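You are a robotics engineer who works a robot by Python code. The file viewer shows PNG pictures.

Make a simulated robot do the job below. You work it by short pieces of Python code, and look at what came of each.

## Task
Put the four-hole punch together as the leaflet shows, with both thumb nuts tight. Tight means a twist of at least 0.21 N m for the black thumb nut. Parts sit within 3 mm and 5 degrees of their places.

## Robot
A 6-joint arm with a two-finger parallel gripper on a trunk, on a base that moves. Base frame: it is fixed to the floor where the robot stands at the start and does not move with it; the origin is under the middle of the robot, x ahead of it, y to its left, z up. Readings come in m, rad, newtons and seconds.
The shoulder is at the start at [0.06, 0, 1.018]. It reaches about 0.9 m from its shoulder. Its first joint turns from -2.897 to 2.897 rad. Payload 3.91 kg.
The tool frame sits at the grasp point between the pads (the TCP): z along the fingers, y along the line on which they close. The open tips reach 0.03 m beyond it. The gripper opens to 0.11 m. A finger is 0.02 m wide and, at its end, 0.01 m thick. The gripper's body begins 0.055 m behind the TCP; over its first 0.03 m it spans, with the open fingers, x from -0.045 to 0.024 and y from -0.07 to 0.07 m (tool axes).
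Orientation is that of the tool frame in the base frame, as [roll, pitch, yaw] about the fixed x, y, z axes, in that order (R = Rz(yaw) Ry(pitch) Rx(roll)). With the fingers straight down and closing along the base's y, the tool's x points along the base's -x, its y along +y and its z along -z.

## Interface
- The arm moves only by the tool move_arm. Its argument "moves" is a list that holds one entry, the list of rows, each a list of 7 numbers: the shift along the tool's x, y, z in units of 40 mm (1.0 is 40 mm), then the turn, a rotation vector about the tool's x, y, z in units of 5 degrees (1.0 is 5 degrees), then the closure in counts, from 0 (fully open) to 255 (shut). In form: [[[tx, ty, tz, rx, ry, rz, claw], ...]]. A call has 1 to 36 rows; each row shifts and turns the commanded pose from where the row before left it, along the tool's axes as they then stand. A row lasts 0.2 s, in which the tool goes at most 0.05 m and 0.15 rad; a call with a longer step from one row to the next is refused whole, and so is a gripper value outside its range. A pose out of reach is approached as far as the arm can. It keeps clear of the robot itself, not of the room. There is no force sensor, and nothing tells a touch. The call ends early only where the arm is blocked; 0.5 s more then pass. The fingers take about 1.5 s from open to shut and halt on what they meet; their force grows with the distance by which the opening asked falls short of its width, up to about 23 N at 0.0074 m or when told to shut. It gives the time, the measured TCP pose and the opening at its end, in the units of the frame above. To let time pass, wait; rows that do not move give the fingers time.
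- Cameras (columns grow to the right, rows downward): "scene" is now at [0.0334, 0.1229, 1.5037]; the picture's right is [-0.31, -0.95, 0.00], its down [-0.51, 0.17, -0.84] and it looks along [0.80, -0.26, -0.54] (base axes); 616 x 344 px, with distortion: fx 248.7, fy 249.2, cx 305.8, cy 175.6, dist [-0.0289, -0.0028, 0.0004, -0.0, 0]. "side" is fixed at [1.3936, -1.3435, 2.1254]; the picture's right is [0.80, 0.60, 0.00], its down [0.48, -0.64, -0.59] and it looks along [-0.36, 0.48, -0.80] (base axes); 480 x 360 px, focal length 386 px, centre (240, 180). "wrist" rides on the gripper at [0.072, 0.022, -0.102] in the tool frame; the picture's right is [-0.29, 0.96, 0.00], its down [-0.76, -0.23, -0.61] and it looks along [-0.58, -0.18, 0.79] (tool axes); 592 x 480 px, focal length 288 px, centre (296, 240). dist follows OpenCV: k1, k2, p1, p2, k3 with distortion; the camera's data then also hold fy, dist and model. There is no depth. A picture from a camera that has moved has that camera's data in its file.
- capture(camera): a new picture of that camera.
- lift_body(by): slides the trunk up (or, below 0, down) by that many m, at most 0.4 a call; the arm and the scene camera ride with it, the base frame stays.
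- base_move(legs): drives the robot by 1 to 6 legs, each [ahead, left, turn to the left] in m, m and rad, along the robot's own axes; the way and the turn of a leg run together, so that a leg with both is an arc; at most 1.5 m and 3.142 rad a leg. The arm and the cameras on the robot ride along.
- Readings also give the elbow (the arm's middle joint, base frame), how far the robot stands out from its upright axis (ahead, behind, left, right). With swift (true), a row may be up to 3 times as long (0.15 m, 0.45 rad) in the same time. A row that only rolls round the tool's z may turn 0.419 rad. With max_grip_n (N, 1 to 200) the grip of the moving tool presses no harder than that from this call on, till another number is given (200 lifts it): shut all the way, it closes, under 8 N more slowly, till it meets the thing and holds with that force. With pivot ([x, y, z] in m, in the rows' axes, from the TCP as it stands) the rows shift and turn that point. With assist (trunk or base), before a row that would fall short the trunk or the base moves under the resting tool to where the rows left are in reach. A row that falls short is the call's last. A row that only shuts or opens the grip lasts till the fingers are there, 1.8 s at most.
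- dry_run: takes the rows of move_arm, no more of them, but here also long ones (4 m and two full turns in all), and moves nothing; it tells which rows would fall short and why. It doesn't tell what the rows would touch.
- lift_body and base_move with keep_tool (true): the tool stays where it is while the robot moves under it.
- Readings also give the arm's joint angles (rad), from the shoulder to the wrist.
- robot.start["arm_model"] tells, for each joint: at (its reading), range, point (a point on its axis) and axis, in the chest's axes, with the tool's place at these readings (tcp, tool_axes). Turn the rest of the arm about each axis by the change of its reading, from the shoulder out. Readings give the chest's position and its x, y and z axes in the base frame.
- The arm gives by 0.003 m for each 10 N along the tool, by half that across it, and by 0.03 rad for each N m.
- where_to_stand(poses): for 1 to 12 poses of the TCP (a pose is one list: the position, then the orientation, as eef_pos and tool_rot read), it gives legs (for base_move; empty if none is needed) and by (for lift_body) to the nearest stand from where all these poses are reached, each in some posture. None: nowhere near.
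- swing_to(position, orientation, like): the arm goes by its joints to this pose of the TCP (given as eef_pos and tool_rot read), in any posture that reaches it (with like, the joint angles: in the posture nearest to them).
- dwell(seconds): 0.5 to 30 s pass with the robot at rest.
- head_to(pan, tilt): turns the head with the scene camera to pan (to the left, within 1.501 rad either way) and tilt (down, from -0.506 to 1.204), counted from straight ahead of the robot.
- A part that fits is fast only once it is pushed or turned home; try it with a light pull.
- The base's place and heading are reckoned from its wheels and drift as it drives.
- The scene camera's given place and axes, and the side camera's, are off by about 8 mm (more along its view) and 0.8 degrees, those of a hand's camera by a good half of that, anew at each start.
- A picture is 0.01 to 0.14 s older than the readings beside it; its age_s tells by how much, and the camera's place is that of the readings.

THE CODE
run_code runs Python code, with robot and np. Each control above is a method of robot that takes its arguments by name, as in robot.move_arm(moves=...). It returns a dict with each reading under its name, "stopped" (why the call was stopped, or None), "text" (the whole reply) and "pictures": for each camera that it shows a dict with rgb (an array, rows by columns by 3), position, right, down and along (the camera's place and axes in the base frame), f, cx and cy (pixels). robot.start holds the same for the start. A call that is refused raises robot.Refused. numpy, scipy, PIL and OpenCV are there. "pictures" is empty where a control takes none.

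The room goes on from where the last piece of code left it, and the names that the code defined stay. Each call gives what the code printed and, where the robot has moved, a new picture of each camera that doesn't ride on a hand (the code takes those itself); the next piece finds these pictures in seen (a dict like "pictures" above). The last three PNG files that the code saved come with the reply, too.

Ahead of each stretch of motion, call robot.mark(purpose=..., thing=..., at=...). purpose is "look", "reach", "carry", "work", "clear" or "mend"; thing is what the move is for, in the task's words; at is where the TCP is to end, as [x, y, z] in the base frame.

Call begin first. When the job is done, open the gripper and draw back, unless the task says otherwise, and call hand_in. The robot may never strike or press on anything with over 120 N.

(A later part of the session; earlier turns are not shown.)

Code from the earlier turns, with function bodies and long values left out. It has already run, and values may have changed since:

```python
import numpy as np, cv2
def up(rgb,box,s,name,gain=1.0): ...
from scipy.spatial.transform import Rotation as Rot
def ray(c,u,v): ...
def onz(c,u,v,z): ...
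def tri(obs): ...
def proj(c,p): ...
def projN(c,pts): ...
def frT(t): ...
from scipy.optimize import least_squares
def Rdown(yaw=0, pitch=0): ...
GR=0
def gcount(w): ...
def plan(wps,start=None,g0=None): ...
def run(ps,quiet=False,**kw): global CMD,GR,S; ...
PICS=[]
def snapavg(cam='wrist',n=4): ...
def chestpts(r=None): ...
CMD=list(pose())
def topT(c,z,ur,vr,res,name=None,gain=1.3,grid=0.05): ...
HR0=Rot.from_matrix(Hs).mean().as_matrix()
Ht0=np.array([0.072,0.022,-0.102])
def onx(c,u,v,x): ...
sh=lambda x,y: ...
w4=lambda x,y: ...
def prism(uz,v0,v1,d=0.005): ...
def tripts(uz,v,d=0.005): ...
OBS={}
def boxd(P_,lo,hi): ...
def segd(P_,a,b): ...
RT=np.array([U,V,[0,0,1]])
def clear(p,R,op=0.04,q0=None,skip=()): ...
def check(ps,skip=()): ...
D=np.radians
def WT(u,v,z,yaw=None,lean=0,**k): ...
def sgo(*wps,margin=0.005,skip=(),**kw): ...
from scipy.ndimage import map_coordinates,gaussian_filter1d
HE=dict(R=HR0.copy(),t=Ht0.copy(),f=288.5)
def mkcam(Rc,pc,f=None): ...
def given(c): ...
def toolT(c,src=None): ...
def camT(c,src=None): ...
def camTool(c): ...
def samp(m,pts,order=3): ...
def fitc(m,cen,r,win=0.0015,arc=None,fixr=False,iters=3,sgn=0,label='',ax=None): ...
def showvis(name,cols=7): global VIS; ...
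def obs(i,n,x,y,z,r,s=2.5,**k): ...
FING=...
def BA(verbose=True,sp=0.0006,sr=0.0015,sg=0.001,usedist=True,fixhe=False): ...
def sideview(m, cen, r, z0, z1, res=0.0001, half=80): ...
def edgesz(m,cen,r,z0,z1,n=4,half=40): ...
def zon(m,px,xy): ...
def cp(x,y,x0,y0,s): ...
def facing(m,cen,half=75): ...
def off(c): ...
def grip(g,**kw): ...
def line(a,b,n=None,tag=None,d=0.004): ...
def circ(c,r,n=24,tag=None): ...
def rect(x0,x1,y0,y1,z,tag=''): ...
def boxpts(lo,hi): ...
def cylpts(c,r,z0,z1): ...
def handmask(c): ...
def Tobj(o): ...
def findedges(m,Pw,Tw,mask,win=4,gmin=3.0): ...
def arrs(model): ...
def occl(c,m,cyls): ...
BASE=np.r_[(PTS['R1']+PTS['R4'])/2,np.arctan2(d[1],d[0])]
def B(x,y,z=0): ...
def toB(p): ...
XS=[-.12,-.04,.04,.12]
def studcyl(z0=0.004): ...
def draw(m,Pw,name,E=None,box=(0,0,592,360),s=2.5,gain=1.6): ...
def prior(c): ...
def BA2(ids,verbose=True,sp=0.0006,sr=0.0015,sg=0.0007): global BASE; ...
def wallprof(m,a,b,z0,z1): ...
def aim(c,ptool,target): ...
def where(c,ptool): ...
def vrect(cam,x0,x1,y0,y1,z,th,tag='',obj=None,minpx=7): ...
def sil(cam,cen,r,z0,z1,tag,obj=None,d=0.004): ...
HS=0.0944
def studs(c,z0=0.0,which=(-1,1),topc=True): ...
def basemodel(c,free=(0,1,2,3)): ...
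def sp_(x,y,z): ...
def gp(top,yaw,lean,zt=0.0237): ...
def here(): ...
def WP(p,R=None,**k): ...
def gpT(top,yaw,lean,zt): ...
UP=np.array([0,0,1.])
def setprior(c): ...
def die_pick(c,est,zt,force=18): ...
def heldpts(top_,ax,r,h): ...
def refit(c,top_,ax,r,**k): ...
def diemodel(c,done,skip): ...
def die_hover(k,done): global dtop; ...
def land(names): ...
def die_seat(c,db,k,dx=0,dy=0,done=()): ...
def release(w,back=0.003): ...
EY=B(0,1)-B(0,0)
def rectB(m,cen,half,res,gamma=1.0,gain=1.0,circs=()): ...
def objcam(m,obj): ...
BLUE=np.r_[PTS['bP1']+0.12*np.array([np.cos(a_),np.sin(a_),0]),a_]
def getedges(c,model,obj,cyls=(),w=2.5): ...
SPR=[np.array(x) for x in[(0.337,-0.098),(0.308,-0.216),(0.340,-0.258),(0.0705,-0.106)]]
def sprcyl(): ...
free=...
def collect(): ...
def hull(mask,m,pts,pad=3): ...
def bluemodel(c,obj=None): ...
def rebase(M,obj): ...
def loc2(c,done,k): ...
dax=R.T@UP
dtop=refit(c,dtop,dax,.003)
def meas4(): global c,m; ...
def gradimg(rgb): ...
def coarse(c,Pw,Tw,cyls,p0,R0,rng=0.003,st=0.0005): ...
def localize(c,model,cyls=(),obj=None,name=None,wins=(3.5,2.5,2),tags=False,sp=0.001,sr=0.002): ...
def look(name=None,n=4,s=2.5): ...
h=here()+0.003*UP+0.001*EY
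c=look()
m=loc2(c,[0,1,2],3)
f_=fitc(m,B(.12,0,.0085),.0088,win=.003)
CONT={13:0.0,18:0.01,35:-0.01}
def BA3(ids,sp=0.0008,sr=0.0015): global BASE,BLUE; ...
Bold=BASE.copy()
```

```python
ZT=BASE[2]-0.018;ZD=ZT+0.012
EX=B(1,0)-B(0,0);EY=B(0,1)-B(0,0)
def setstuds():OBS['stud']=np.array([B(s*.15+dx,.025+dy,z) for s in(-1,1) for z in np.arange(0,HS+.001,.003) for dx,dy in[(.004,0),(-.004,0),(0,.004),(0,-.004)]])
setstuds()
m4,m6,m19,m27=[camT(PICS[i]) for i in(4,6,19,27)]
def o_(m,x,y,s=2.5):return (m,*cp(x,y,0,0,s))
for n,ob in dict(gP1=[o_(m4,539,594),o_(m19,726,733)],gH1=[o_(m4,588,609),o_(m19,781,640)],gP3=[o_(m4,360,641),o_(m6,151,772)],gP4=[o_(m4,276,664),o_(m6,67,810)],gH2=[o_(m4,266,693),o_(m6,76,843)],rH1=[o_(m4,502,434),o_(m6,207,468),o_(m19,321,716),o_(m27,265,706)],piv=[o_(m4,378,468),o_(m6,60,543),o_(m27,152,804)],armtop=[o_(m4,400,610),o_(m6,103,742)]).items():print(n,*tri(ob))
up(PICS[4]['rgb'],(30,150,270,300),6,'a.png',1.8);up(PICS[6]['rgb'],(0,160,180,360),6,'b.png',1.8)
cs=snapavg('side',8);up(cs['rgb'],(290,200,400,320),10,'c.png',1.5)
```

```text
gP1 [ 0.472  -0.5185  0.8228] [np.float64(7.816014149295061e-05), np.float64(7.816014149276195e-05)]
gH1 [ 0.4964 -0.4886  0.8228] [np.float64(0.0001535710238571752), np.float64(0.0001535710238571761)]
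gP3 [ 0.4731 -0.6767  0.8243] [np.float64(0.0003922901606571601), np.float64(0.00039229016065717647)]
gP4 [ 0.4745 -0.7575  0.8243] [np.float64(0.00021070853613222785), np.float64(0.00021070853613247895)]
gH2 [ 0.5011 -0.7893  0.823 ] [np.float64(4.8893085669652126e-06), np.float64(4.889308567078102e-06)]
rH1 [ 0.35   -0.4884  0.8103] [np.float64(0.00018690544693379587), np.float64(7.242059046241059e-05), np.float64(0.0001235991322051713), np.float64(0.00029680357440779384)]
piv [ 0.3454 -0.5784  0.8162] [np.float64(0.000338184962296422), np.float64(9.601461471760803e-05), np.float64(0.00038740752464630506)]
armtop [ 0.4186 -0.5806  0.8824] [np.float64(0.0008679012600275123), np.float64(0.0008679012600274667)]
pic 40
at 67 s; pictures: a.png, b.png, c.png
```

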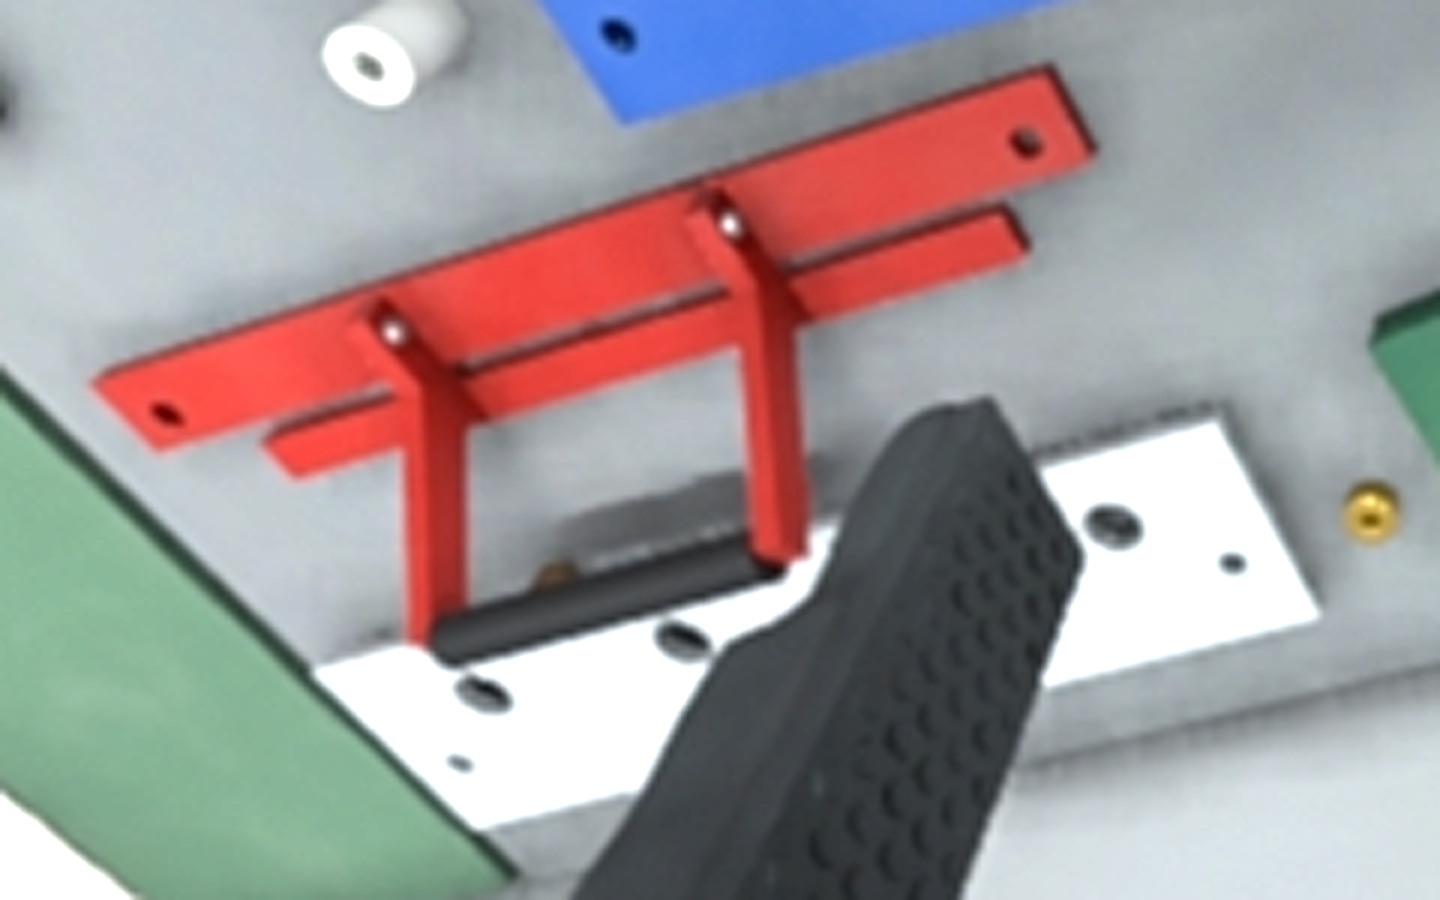

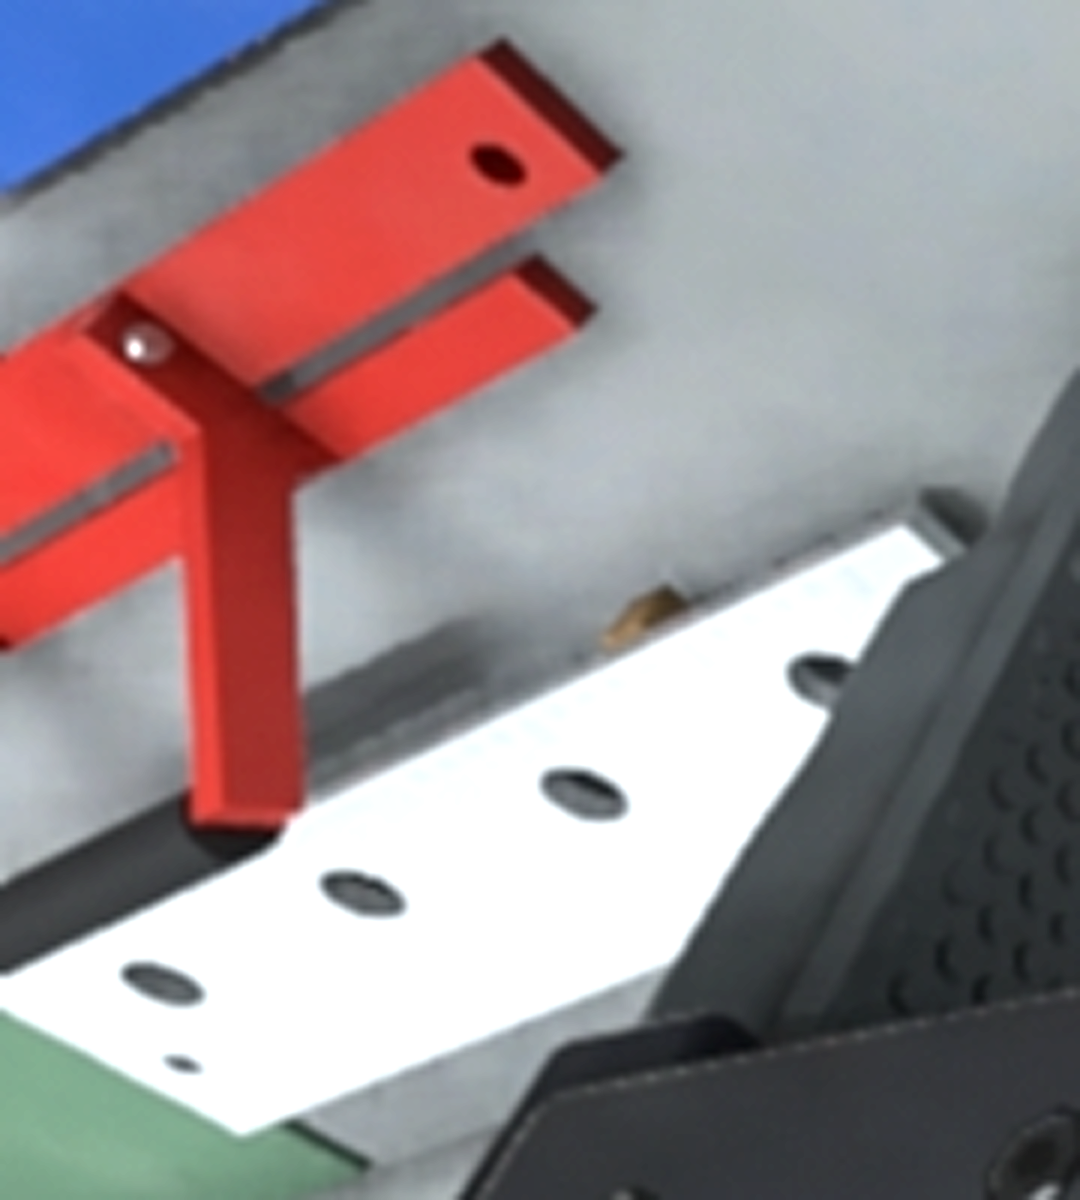

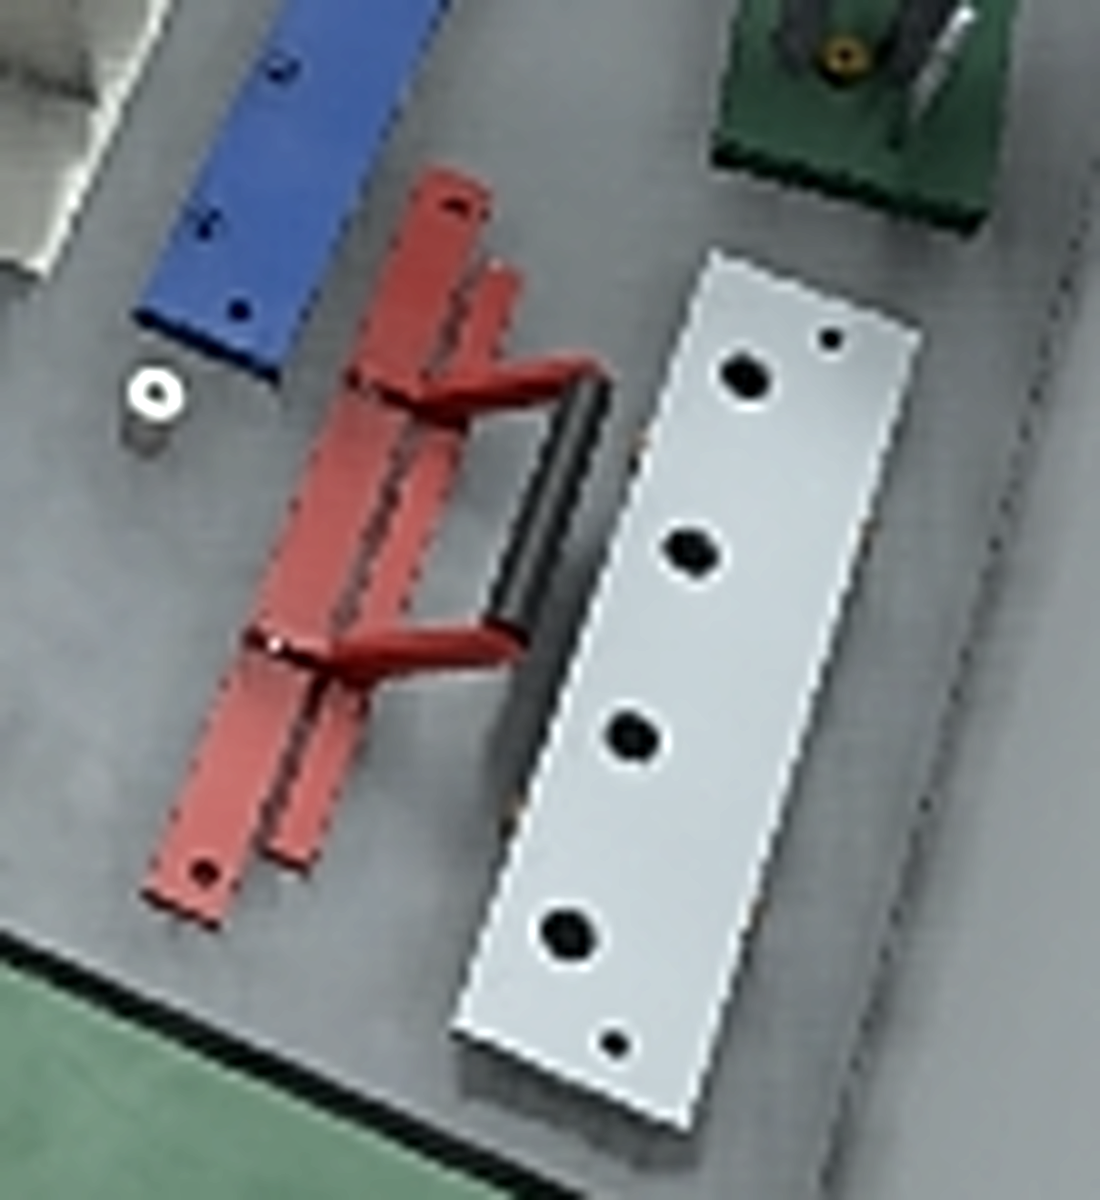

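```python
mt=camTool(PICS[4])
for p_ in[(1018,397),(1050,386),(1080,398),(1120,447),(1165,447),(1220,495),(1290,560),(1350,620),(1372,620),(1447,688)]:print(p_,onx(mt,*cp(*p_,0,0,2.5),0.0097))
mt=camTool(PICS[19])
for p_ in[(817,451),(872,455),(888,510),(910,512),(930,575),(975,695)]:print(p_,onx(mt,*cp(*p_,0,0,2.5),0.0097))
d=np.array([0.5011-0.4964,-0.7893+0.4886]);GREY=np.array([0.4735,-0.6385,0.823,np.arctan2(d[1],d[0])])
def fitobj(pics,modelf,obj,cyls=(),wins=(4,2.5,2),freez=True):
    obj=obj.copy()
    for w in wins:
        Es=[(camT(c),getedges(c,modelf(c,obj),obj,cyls,w)) for c in pics];gs=sorted({t for m,E in Es for t in E[3]})
        def f(x):
            Ro,to=Tobj(obj+x[:4]);res=[x[4:]/0.002,[x[2]/(0.002 if freez else 1e-6)]]
            for m,(Pm,E,n,tg,Tm) in Es:
                if len(Pm)==0:continue
                gi=np.array([gs.index(t) for t in tg]);nout=np.c_[Tm[:,1],-Tm[:,0],0*Tm[:,0]]
                e=((np.array(projN(m,(Pm+nout*x[4+gi][:,None])@Ro.T+to)).T-E)*n).sum(1);res.append(np.sign(e)*np.sqrt(np.log1p((e/(.2*w))**2))*.2*w/.5)
            return np.concatenate(res)
        s=least_squares(f,np.zeros(4+len(gs)),x_scale=1e-3);obj=obj+s.x[:4]
    print('obj',obj,{str(g):round(float(s.x[4+k]*1e3),2) for k,g in enumerate(gs)},[len(E[0]) for m,E in Es]);return obj
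mg=objcam(m4,GREY)
for p_ in[(1218,420),(1320,617),(313,673),(480,830)]:print(onz(mg,*cp(*p_,30,150,6),0))
mg=objcam(m6,GREY)
for p_ in[(905,525),(243,1135)]:print(onz(mg,*cp(*p_,0,160,6),0))
# handle: silhouettes from two wrist views and the arm's end corners
def planehit(m,px):
    o,d=ray(m,*px);return o,d
H=[(m4,cp(600,577,30,150,6),1),(m4,cp(610,624,30,150,6),-1),(m6,cp(100,838,0,160,6),1),(m6,cp(120,917,0,160,6),-1)]
def f(x):
    r=[]
    for m,px,s in H:
        o,d=ray(m,*px);n=np.cross(d,[0.0131,-1,0]);n/=np.linalg.norm(n);r.append(abs((np.array([x[0],-0.64,x[1]])-o)@n)-x[2])
    return r
print(least_squares(f,[0.42,0.877,0.008],x_scale=1e-3).x)
```

```text
(1018, 397) [0.0097 0.0564 0.0288]
(1050, 386) [0.0097 0.0626 0.0298]
(1080, 398) [0.0097 0.0652 0.0221]
(1120, 447) [0.0097 0.0644 0.0028]
(1165, 447) [ 0.0097  0.0697 -0.0004]
(1220, 495) [ 0.0097  0.0702 -0.0155]
(1290, 560) [ 0.0097  0.0703 -0.0312]
(1350, 620) [ 0.0097  0.07   -0.0425]
(1372, 620) [ 0.0097  0.0717 -0.0431]
(1447, 688) [ 0.0097  0.0717 -0.0533]
(817, 451) [0.0097 0.0175 0.029 ]
(872, 455) [0.0097 0.0274 0.0215]
(888, 510) [0.0097 0.0271 0.0015]
(910, 512) [ 0.0097  0.0304 -0.0008]
(930, 575) [ 0.0097  0.03   -0.0182]
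(975, 695) [ 0.0097  0.0302 -0.0424]
[-0.169  -0.0268  0.    ]
[-0.1674  0.0554  0.    ]
[ 0.1685 -0.0262  0.    ]
[0.1674 0.0559 0.    ]
[-0.1677 -0.0261  0.    ]
[0.1696 0.0553 0.    ]
[0.4164 0.8829 0.0072]
at 67 s; pictures: none, as the robot has not moved
```

```python
GE=[-.168,.168,-.0265,.0555];GT=0.006
def greymodel(c,obj):
    M=[x for x in vrect(camT(c),*GE,0,GT,'g',obj=obj,minpx=4) if not x[2].endswith('b')]
    for x in XS:M+=circ((x,0,0),.0096,tag='gP')
    for s in(-1,1):M+=circ((s*.15,.025,0),.0045,16,tag='gH')
    return M
OBS['handle']=np.array([[0.4164+.008*np.cos(a)+0.013*(-0.64-v),v,0.883+.008*np.sin(a)] for v in np.arange(-0.705,-0.575,.003) for a in np.arange(12)*np.pi/6])
hcyl=[[[0.4164+dx,v,0.883+dz] for v in(-.71,-.57) for dx in(-.01,.01) for dz in(-.01,.01)]]
GREY=fitobj([PICS[4],PICS[6],PICS[19]],greymodel,GREY,hcyl)
def Bo(obj,x,y,z=0):R,t=Tobj(obj);return R@np.array([x,y,z])+t
yb=np.degrees(BASE[3])+90
LM=dict(W1=(0.2776,-0.1045,0.832),O1=(0.19,-0.048,0.808),sp1=(*SPR[0],.826),sp2=(*SPR[1],.826),sp3=(*SPR[2],.826),bH1=Bo(BLUE,-.15,.025),bP1=Bo(BLUE,-.12,0),bP2=Bo(BLUE,-.04,0),bP3=Bo(BLUE,.04,0),bH2=Bo(BLUE,.15,.025),rH1=(0.35,-0.488,.81),S1=B(-.15,.025,HS),S2=B(.15,.025,HS))
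for yaw,lean in((90,0),(-90,0),(90,15),(90,-15)):
    R=RT@Rdown(D(yaw+yb),D(lean));p=B(0,.0145,HS+.004)-R@[0,0,.029];m=mkcam(R@HE['R'],p+R@HE['t'])
    print(yaw,lean,{k:tuple(int(x) for x in proj(m,v)) for k,v in LM.items()})
```

```text
obj [ 0.4734 -0.6385  0.8236 -1.5573] {'gB': -0.32, 'gH': -0.08, 'gL': -0.02, 'gP': -0.4, 'gR': 0.67} [110, 143, 38]
90 0 {'W1': (506, 253), 'O1': (560, 267), 'sp1': (440, 260), 'sp2': (500, 145), 'sp3': (469, 94), 'bH1': (535, 54), 'bP1': (596, -8), 'bP2': (685, -242), 'bP3': (879, -756), 'bH2': (2509, -6254), 'rH1': (576, -823), 'S1': (336, 351), 'S2': (79, -309)}
-90 0 {'W1': (-88, -50), 'O1': (-291, -156), 'sp1': (10, -90), 'sp2': (91, 141), 'sp3': (154, 184), 'bH1': (121, 202), 'bP1': (113, 230), 'bP2': (148, 285), 'bP3': (175, 326), 'bH2': (218, 367), 'rH1': (241, 327), 'S1': (156, -361), 'S2': (360, 347)}
90 15 {'W1': (488, 209), 'O1': (535, 215), 'sp1': (426, 217), 'sp2': (498, 109), 'sp3': (473, 57), 'bH1': (550, 7), 'bP1': (631, -70), 'bP2': (834, -443), 'bP3': (1992, -2569), 'bH2': (-289, 1833), 'rH1': (1472, -4196), 'S1': (330, 310), 'S2': (-62, -502)}
90 -15 {'W1': (532, 298), 'O1': (601, 324), 'sp1': (459, 306), 'sp2': (508, 179), 'sp3': (469, 129), 'bH1': (529, 96), 'bP1': (577, 42), 'bP2': (611, -119), 'bP3': (660, -355), 'bH2': (692, -886), 'rH1': (470, -357), 'S1': (341, 397), 'S2': (155, -181)}
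at 67 s; pictures: none, as the robot has not moved
```

```python
yg=np.degrees(GREY[3])+90;Rg=Rdown(D(90+yg),0)
gc=Bo(GREY,0,0.0145);h=here()
robot.mark(purpose='reach',thing='grey plate',at=list(frT(gc+0.0245*UP)))
sgo(WP([h[0],h[1],0.965],r=0.035,step=0.035),WP([gc[0],gc[1]+0.03,0.965],Rg,g=gcount(0.089),r=0.03),WP([gc[0],gc[1]-0.001,0.93],step=0.025))
c=look('a.png');c['ref']=prior(c);m=localize(c,greymodel(c,GREY),hcyl,obj=GREY,tags=True,name='a.png')
for px in []:pass
p,R=toolT(c);print('plate centre in tool',R.T@(gc-p),R.T@(Bo(GREY,1,0)-Bo(GREY,0,0)))
```

```text
12 rows; ik err 0.0 {'leaf': ('upper', 0.11), 'mailer': ('body2', 0.306), 'wall': ('body2', 0.035), 'stud': ('f', 0.021), 'handle': ('f', 0.014)} elbow min 0.48 J6 min 0.9 J7 -1.98 -1.73
t 70.2 T [ 0.4881 -0.6363  0.9293] err mm [ 0.3  3.  -0.7] rot deg [0.11 0.29 0.25] open 0.089 q [0.393, 1.347, 0.0, 0.487, 0.002, 1.309, -1.979] chestz 1.1411
pic 41
loc 41 n 206 med 0.13 tool [ 0.4893 -0.6365  0.9301] d prior [1.26 0.69 0.28] [ 0.02 -0.07  0.03] sd [0.22 0.21 0.2 ] act-cmd [1.37 2.83 0.09]
{'gB': (64, 0.07), 'gF': (57, -0.1), 'gH': (13, 0.32), 'gP': (72, 0.09)}
plate centre in tool [0.0021 0.0011 0.1065] [ 1.      0.0044 -0.0029]
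at 70 s; pictures: scene, side, a.png
```

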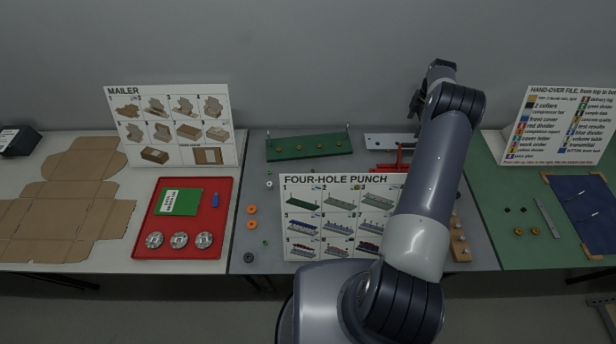

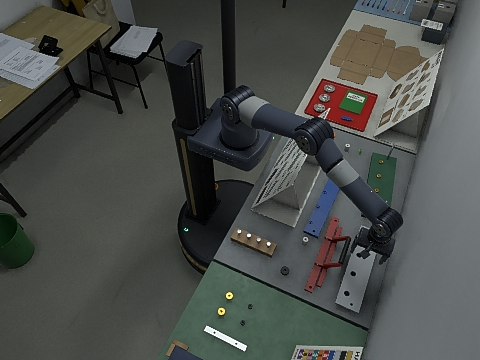

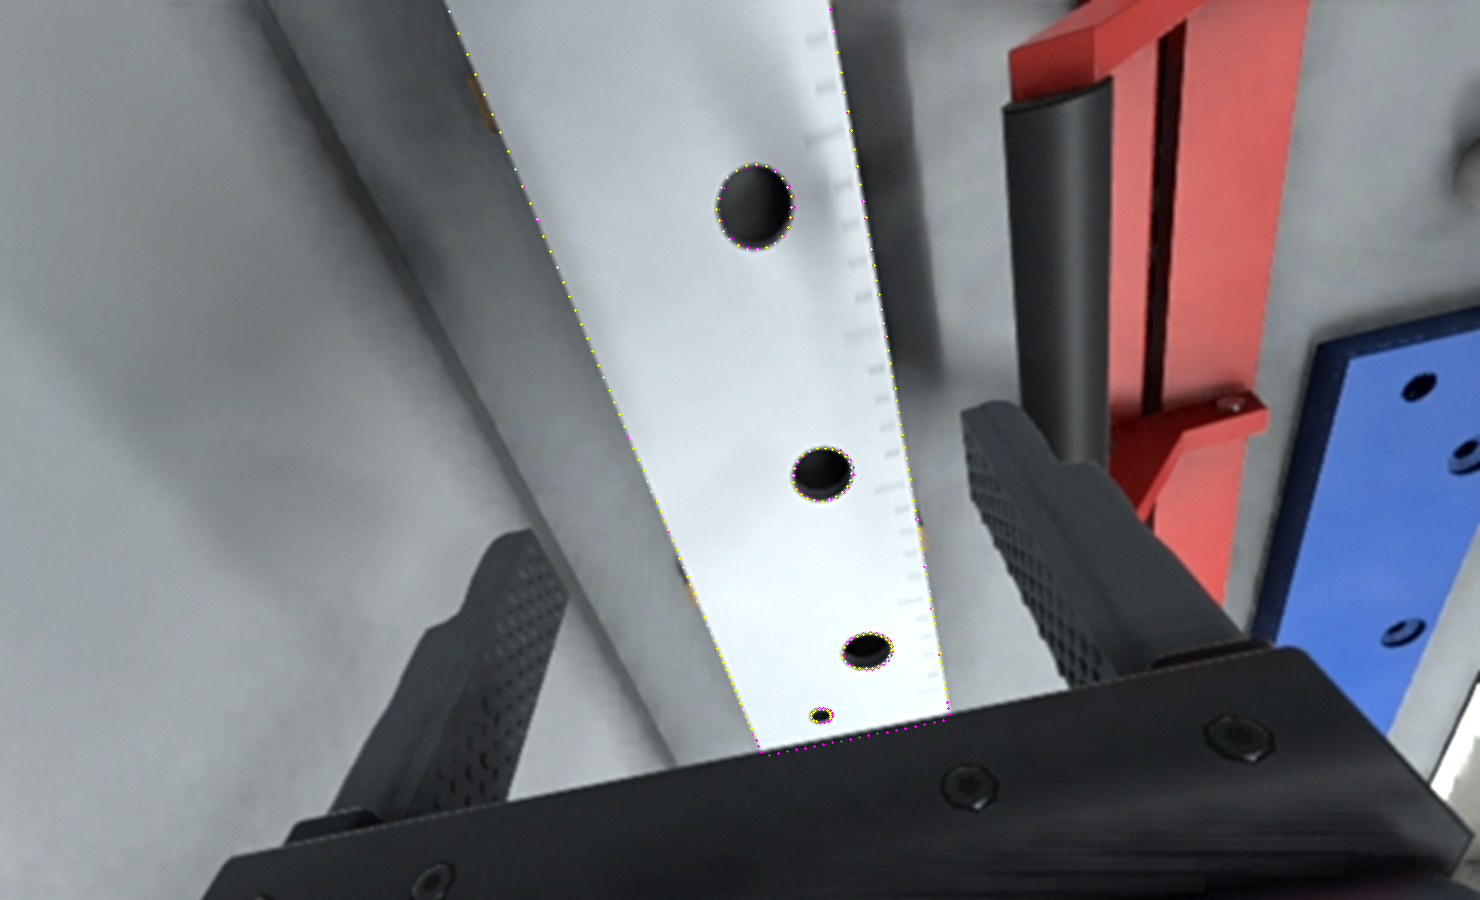

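```python
c=PICS[41];m=localize(c,rebase(bluemodel(c),BLUE),hcyl,tags=True)
GREY=fitobj([PICS[4],PICS[6],PICS[19],PICS[41]],greymodel,GREY,hcyl,wins=(2.5,2))
def wallp(m,obj,a,b,z0,z1):
    zs=np.arange(z1,z0,-.0001);pts=np.array([[Bo(obj,*(np.array(a)+(np.array(b)-np.array(a))*t),z) for t in np.linspace(0,1,30)] for z in zs])
    pr=gaussian_filter1d(samp(m,pts).mean(1),2,axis=0);g=np.linalg.norm(np.gradient(pr,axis=0),axis=1)
    pk=sorted([j for j in range(1,len(g)-1) if g[j]>g[j-1] and g[j]>=g[j+1]],key=lambda j:-g[j])[:3];return [(round(float(zs[j]),4),round(float(g[j]),2)) for j in sorted(pk)]
print(wallp(m19,GREY,(-.168,.015),(-.168,.03),-.015,.004),edgesz(m19,Bo(GREY,-.12,0),-.0092,.808,.828),edgesz(m,Bo(GREY,-.04,0),-.0092,.808,.828))
H+=[(m,cp(1012,260,0,0,2.5),1),(m,cp(1110,260,0,0,2.5),-1)]
print(least_squares(f,[0.42,0.877,0.008],x_scale=1e-3).x)
print('arm tip',onz(m,*cp(1010,52,0,0,2.5),0.88),onz(m,*cp(1095,28,0,0,2.5),0.889))
up(PICS[19]['rgb'],(260,210,360,310),10,'a.png',2)
```

```text
loc 41 n 105 med 0.08 tool [ 0.4888 -0.6367  0.9293] d prior [ 0.83  0.5  -0.53] [ 0.04 -0.04  0.02] sd [0.4  0.41 0.64] act-cmd [ 0.94  2.64 -0.72]
{'bB': (25, -0.0), 'bF': (22, -0.03), 'bH': (16, 0.12), 'bP': (34, 0.2), 'bR': (8, -0.12)}
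obj [ 0.4735 -0.6389  0.8234 -1.557 ] {'gB': -0.69, 'gF': 0.54, 'gH': -0.21, 'gL': 0.21, 'gP': -0.11, 'gR': 0.63} [110, 143, 37, 205]
[(0.0018, 0.33), (-0.0002, 5.04), (-0.0078, 0.9)] [(0.8258, 2.81), (0.8229, 1.55), (0.816, 1.83), (0.8087, 2.53)] [(0.8276, 0.39), (0.8239, 6.98), (0.8202, 0.48), (0.8165, 1.28)]
[0.4175 0.8807 0.0077]
arm tip [ 0.4254 -0.6991  0.88  ] [ 0.4152 -0.6994  0.889 ]
at 70 s; pictures: a.png
```

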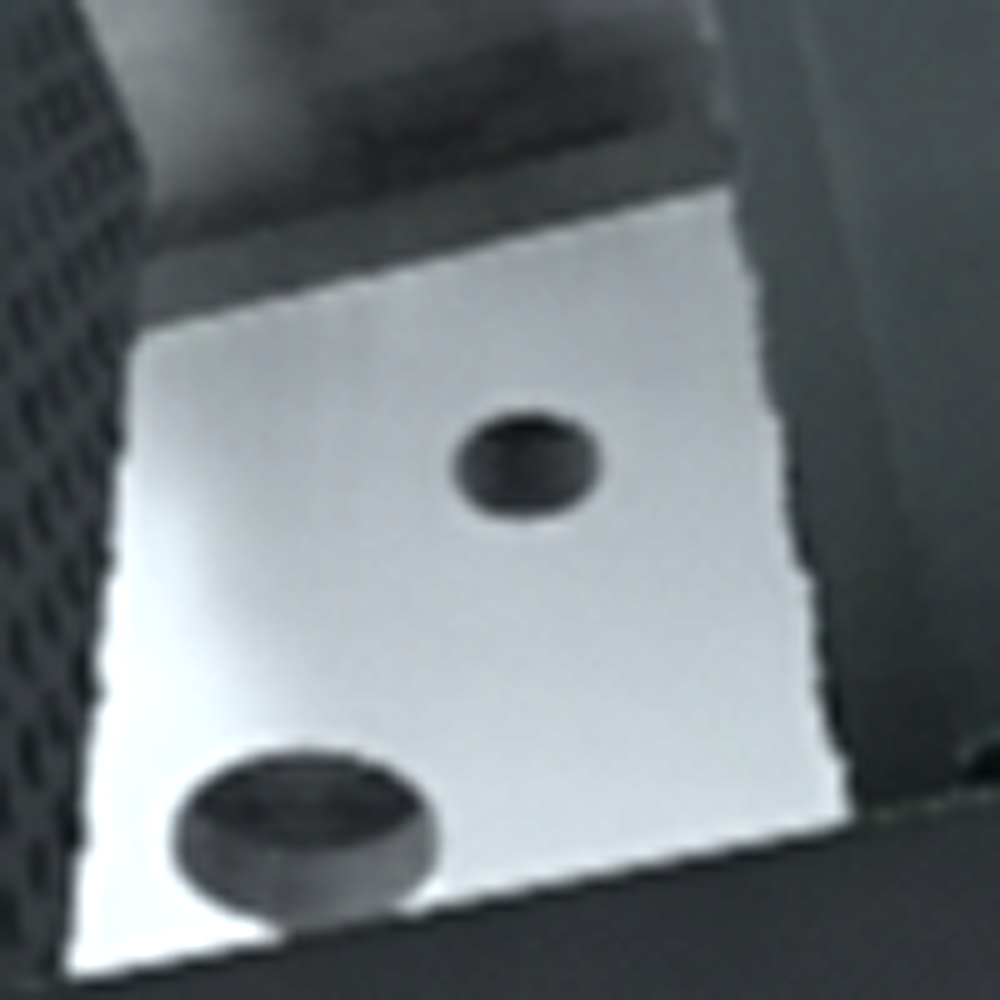

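```python
GE=[-.168,.168,-.027,.055];GT=0.008
gc=Bo(GREY,0,0.014);tg=aim(c,[0,0,0.0230],gc)+[0.0006,0,0]
ps=plan([WP(tg+0.02*UP,step=0.025,r=0.005),WP(tg,step=0.01)]);check(ps);run(ps)
c=look();c['ref']=prior(c);m=localize(c,greymodel(c,GREY),hcyl,obj=GREY,name='a.png')
p,R=toolT(c);print('plate centre in tool',R.T@(gc-p),R.T@(Bo(GREY,1,0)-Bo(GREY,0,0)))
```

```text
6 rows; ik err 0.0 {'leaf': ('upper', 0.067), 'mailer': ('fore', 0.579), 'wall': ('body2', 0.035), 'stud': ('body', 0.202), 'handle': ('f', 0.005)} elbow min 0.43 J6 min 1.21 J7 -1.98 -1.98
t 71.6 T [ 0.4863 -0.6401  0.847 ] err mm [-0.9  1.4 -0.1] rot deg [0.11 0.29 0.25] open 0.089 q [0.398, 1.497, 0.0, 0.431, 0.002, 1.215, -1.984] chestz 1.1411
pic 42
loc 42 n 116 med 0.12 tool [ 0.4875 -0.6401  0.8473] d prior [ 0.69 -0.58 -0.05] [-0.01 -0.03  0.01] sd [0.07 0.13 0.11] act-cmd [0.26 1.4  0.21]
plate centre in tool [-0.0012 -0.0001  0.0239] [ 1.      0.0045 -0.0035]
at 72 s; pictures: scene, side, a.png
```

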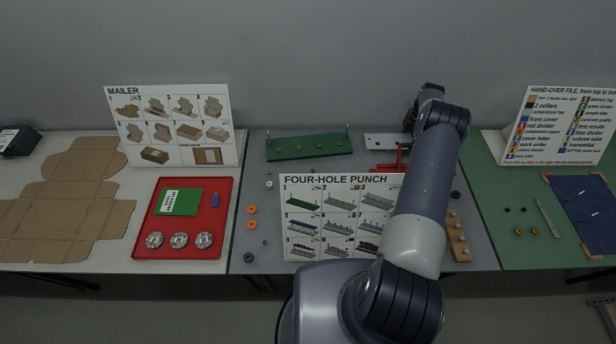

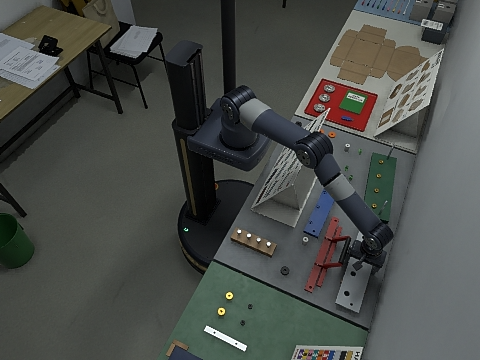

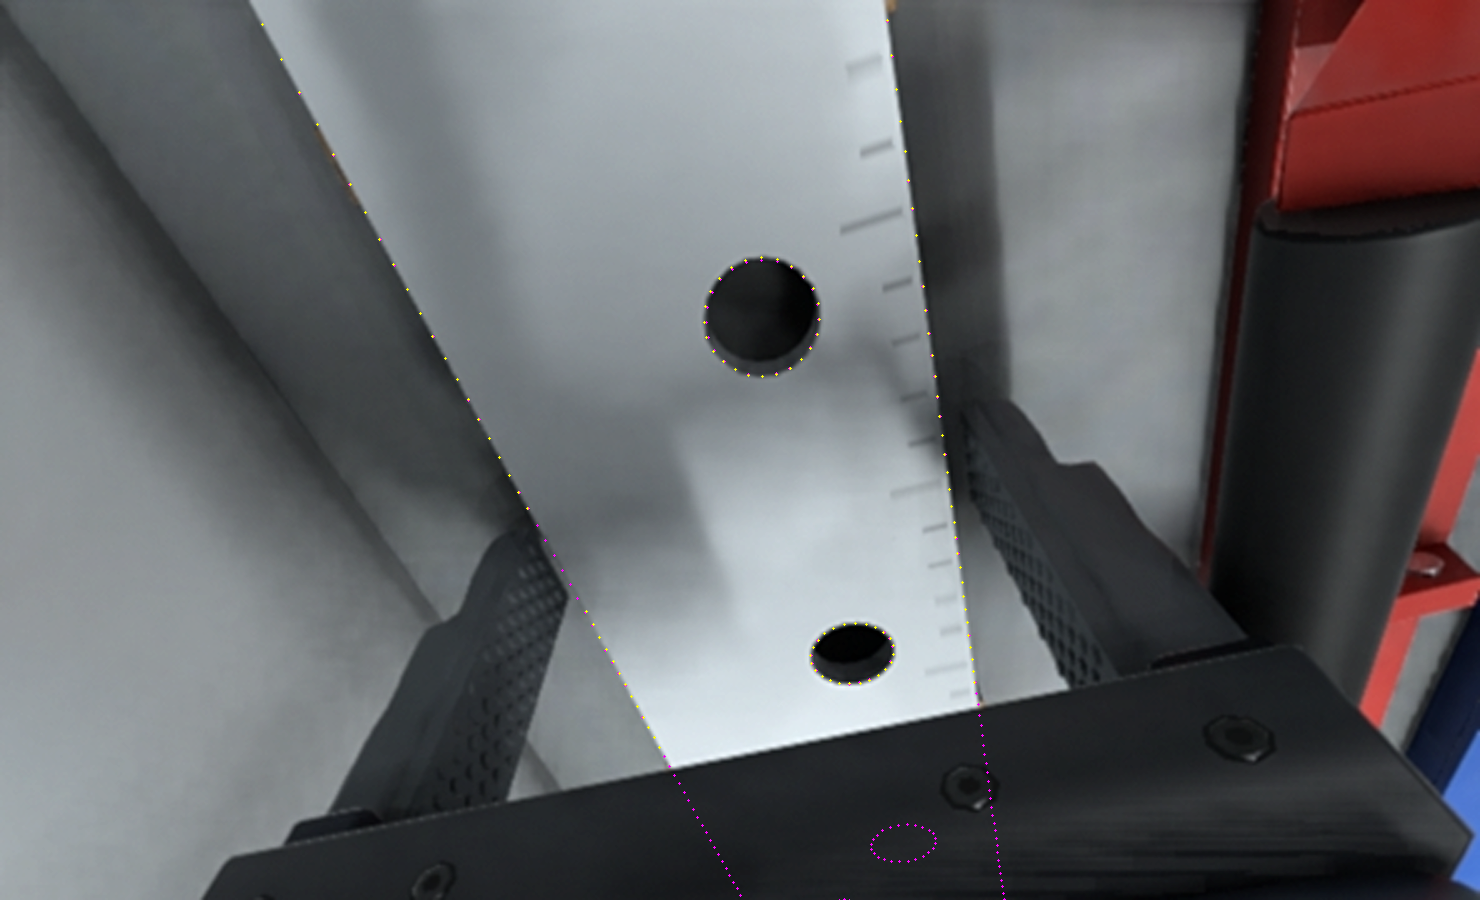

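```python
def inhand(c,model,T0,wins=(4,2.5,2),name=None,sp=0.002,sr=0.02,cyls=()):
    R0,t0=T0;Pm,Tm,tg=arrs(model);m=camTool(c);held=c.pop('held',None);mask=handmask(c);x=np.zeros(6)
    if held is not None:c['held']=held
    for pts in cyls:hull(mask,m,pts,2)
    T=lambda x:(Rot.from_rotvec(x[3:]).as_matrix()@R0,t0+x[:3])
    for w in wins:
        R,t=T(x);ok,E,n=findedges(m,Pm@R.T+t,Tm@R.T,mask,w)
        def f(x):
            R,t=T(x);e=((np.array(projN(m,Pm[ok]@R.T+t)).T-E[ok])*n[ok]).sum(1);s_=.2*w
            return np.r_[np.sign(e)*np.sqrt(np.log1p((e/s_)**2))*s_/.5,x[:3]/sp,x[3:]/sr]
        s=least_squares(f,x,x_scale=1e-3);x=s.x
    R,t=T(x);e=((np.array(projN(m,Pm[ok]@R.T+t)).T-E[ok])*n[ok]).sum(1)
    print('inhand n',ok.sum(),'med',np.median(np.abs(e)).round(2),'t',t,'change',(x[:3]*1e3).round(2),np.degrees(x[3:]).round(2),{str(k):round(float(np.median(e[tg[ok]==k])),2) for k in sorted(set(tg[ok]))})
    if name:draw(m,Pm@R.T+t,name,E[ok],gain=1.3)
    return R,t
def objtool(c,obj):
    p,R=toolT(c);Ro,to=Tobj(obj);return R.T@Ro,R.T@(to-p)
GM=rect(*GE,0,'g')+sum([circ((x,0,0),.0095,36,tag='gP') for x in XS],[])
T0=objtool(c,GREY)
sgo(WP(here()-0.0008*UP),margin=0.003);grip(255,max_grip_n=200)
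c=look();T1=inhand(c,GM,T0)
robot.mark(purpose='carry',thing='grey plate',at=list(frT(B(0,.014,0.031))))
h=here();sgo(WP(h+[0.001,0,0.015],step=0.008),margin=0.003)
c=look();TG=inhand(c,GM,T1,name='a.png')
```

```text
1 rows; ik err 0.0 {'leaf': ('upper', 0.066), 'mailer': ('fore', 0.579), 'wall': ('body2', 0.035), 'stud': ('body', 0.202), 'handle': ('f', 0.005)} elbow min 0.43 J6 min 1.21 J7 -1.98 -1.98
t 72.0 T [ 0.4886 -0.6401  0.8455] err mm [ 1.4  1.4 -0.8] rot deg [0.11 0.29 0.25] open 0.089 q [0.398, 1.504, 0.0, 0.422, 0.002, 1.218, -1.984] chestz 1.1411
t 73.0 T [ 0.4874 -0.6397  0.8448] err mm [ 0.2  1.8 -1.5] rot deg [ 0.18  0.25 -0.21] open 0.0817 q [0.398, 1.501, 0.0, 0.428, 0.002, 1.216, -1.976] chestz 1.1411
pic 43
inhand n 129 med 0.16 t [-0.0003  0.0142  0.0226] change [ 1.    0.25 -1.41] [-0.45 -0.07 -0.5 ] {'gB': 0.01, 'gF': 0.14, 'gP': -0.29}
2 rows; ik err 0.0 {'leaf': ('upper', 0.07), 'mailer': ('fore', 0.58), 'wall': ('body2', 0.034), 'stud': ('body', 0.202), 'handle': ('body', 0.021)} elbow min 0.44 J6 min 1.22 J7 -1.98 -1.98
t 73.9 T [ 0.4879 -0.6381  0.8603] err mm [-0.3  3.3 -1. ] rot deg [ 0.21  0.14 -0.21] open 0.0817 q [0.396, 1.471, 0.0, 0.447, 0.002, 1.227, -1.974] chestz 1.141
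pic 44
inhand n 130 med 0.18 t [-0.0004  0.0141  0.0226] change [-0.06 -0.04  0.02] [-0.12  0.02  0.01] {'gB': -0.0, 'gF': 0.11, 'gP': -0.31}
at 74 s; pictures: scene, side, a.png
```

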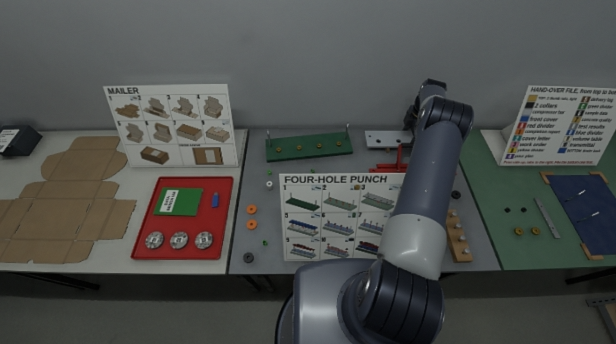

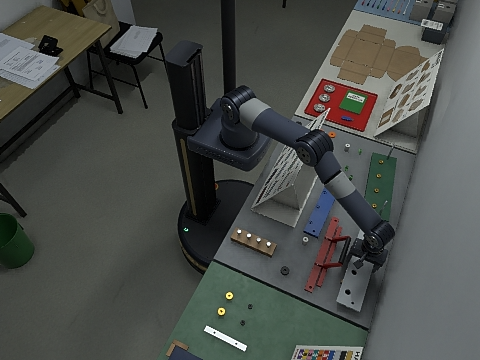

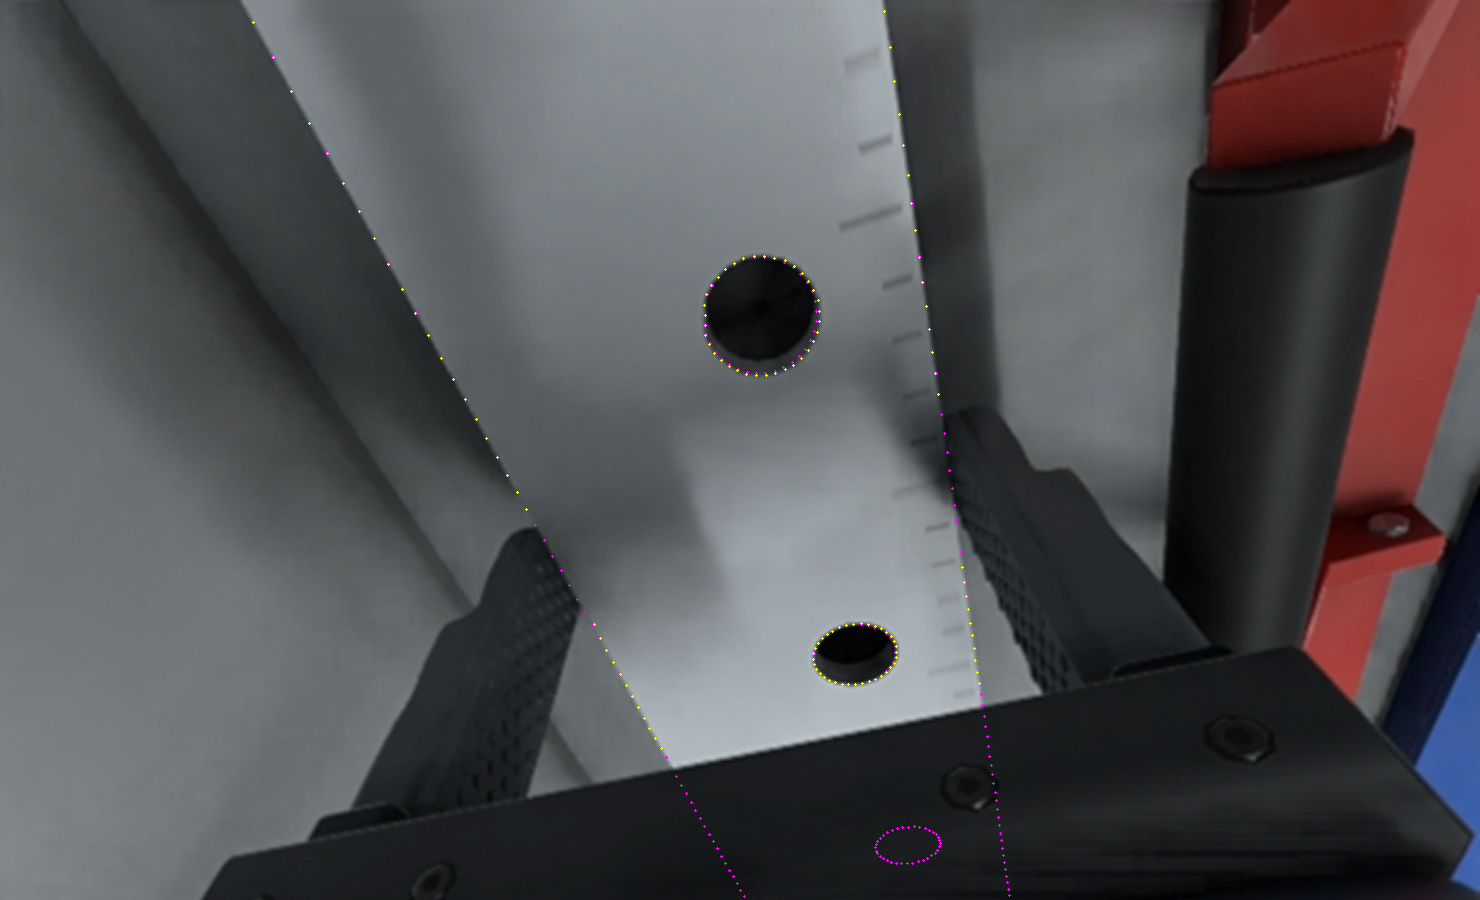

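```python
localize(PICS[28],rebase(bluemodel(PICS[28]),BLUE),sprcyl())
W1=np.array([0.2776,-0.1045,0.832]);ob=[]
for i in(4,7,28):
    m=camT(PICS[i]);f_=fitc(m,W1,.0101,win=.002);ob.append((m,*f_[2]));print(f_[:2])
W1,e=tri(ob);print('W1',W1,e);VIS=[]
def plate_target(T,z,dx=0,dy=0):
    Rh,th=T;R0=RT@Rdown(D(90),0);ax=R0@Rh[:,0];yaw=BASE[3]-np.arctan2(ax[1],ax[0])
    yaw=(yaw+np.pi)%(2*np.pi)-np.pi
    R=Rdown(D(90)+yaw,0);return B(dx,dy,z)-RT@R@th,R
tg,Rt=plate_target(TG,HS+0.008+0.012);print(tg)
h=here()
sgo(WP([h[0]+0.001,h[1]+0.005,0.975],r=0.03,step=0.03),WP([tg[0]+0.004,tg[1]-0.02,0.975],Rt,r=0.03,step=0.035,rstep=0.05),WP(tg+[0,-0.0015,0],step=0.012),margin=0.003)
def plateheld(T,E,th):
    R,t=T;return [np.array(boxpts((-0.12,E[2],-th),(0.12,E[3],0)))@R.T+t]
def lmodel(c,withblue=True):
    M=circ(toB(W1),.0101,30,'W1')
    if withblue:M+=rebase(bluemodel(c),BLUE)
    return M
def plate_err(c,T,th):
    R,t=T;out=[]
    for s in(-1,1):out.append(toB(where(c,R@[s*.15,.025,-th]+t))-[s*.15,.025,HS])
    out=np.array(out);print('holes vs stud tips mm',(out*1e3).round(2).tolist());return out
c=look();TG=inhand(c,GM,TG,wins=(2,2));c['held']=plateheld(TG,GE,GT);c['ref']=prior(c)
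m=localize(c,lmodel(c),sprcyl(),tags=True,name='a.png');e=plate_err(c,TG,GT)
```

```text
loc 28 n 128 med 0.07 tool [ 0.2496 -0.2272  0.8613] d prior [-0.25 -0.66 -0.56] [ 0.02 -0.01  0.03] sd [0.23 0.26 0.48] act-cmd [ 1.06  1.57 -0.17]
(array([ 0.2777, -0.1041,  0.832 ]), np.float64(0.01011672624019758))
(array([ 0.2776, -0.1046,  0.832 ]), np.float64(0.010161739997293332))
(array([ 0.2777, -0.1031,  0.832 ]), np.float64(0.010167216544784214))
W1 [ 0.2775 -0.104   0.8326] [np.float64(0.0002871389420798209), np.float64(0.00024812769066483956), np.float64(0.00046273683709884504)]
[ 0.4653 -0.2434  0.9571]
18 rows; ik err 0.0 {'leaf': ('upper', 0.083), 'mailer': ('body2', 0.217), 'wall': ('body2', 0.034), 'stud': ('f', 0.033), 'handle': ('body', 0.042)} elbow min 0.46 J6 min 1.15 J7 -1.98 -1.47
t 78.6 T [ 0.4664 -0.244   0.9561] err mm [ 1.1  0.9 -1. ] rot deg [-0.19  0.21 -0.15] open 0.0817 q [-0.23, 1.121, 0.0, 0.873, -0.002, 1.15, -1.463] chestz 1.1428
pic 45
inhand n 128 med 0.16 t [-0.0004  0.014   0.0227] change [-0.05 -0.08  0.09] [-0.21 -0.02 -0.02] {'gB': 0.01, 'gF': 0.06, 'gP': -0.5}
loc 45 n 70 med 0.12 tool [ 0.4663 -0.2436  0.9569] d prior [-0.07  0.71  0.74] [0.09 0.01 0.03] sd [0.34 0.36 0.51] act-cmd [ 1.01  1.3  -0.21]
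{'W1': (19, -0.07), 'bB': (11, -0.01), 'bF': (6, -0.16), 'bH': (16, -0.15), 'bL': (14, 0.07), 'bP': (4, -0.2)}
holes vs stud tips mm [[0.36, 1.16, 10.84], [0.36, 0.47, 11.93]]
at 79 s; pictures: scene, side, a.png
```

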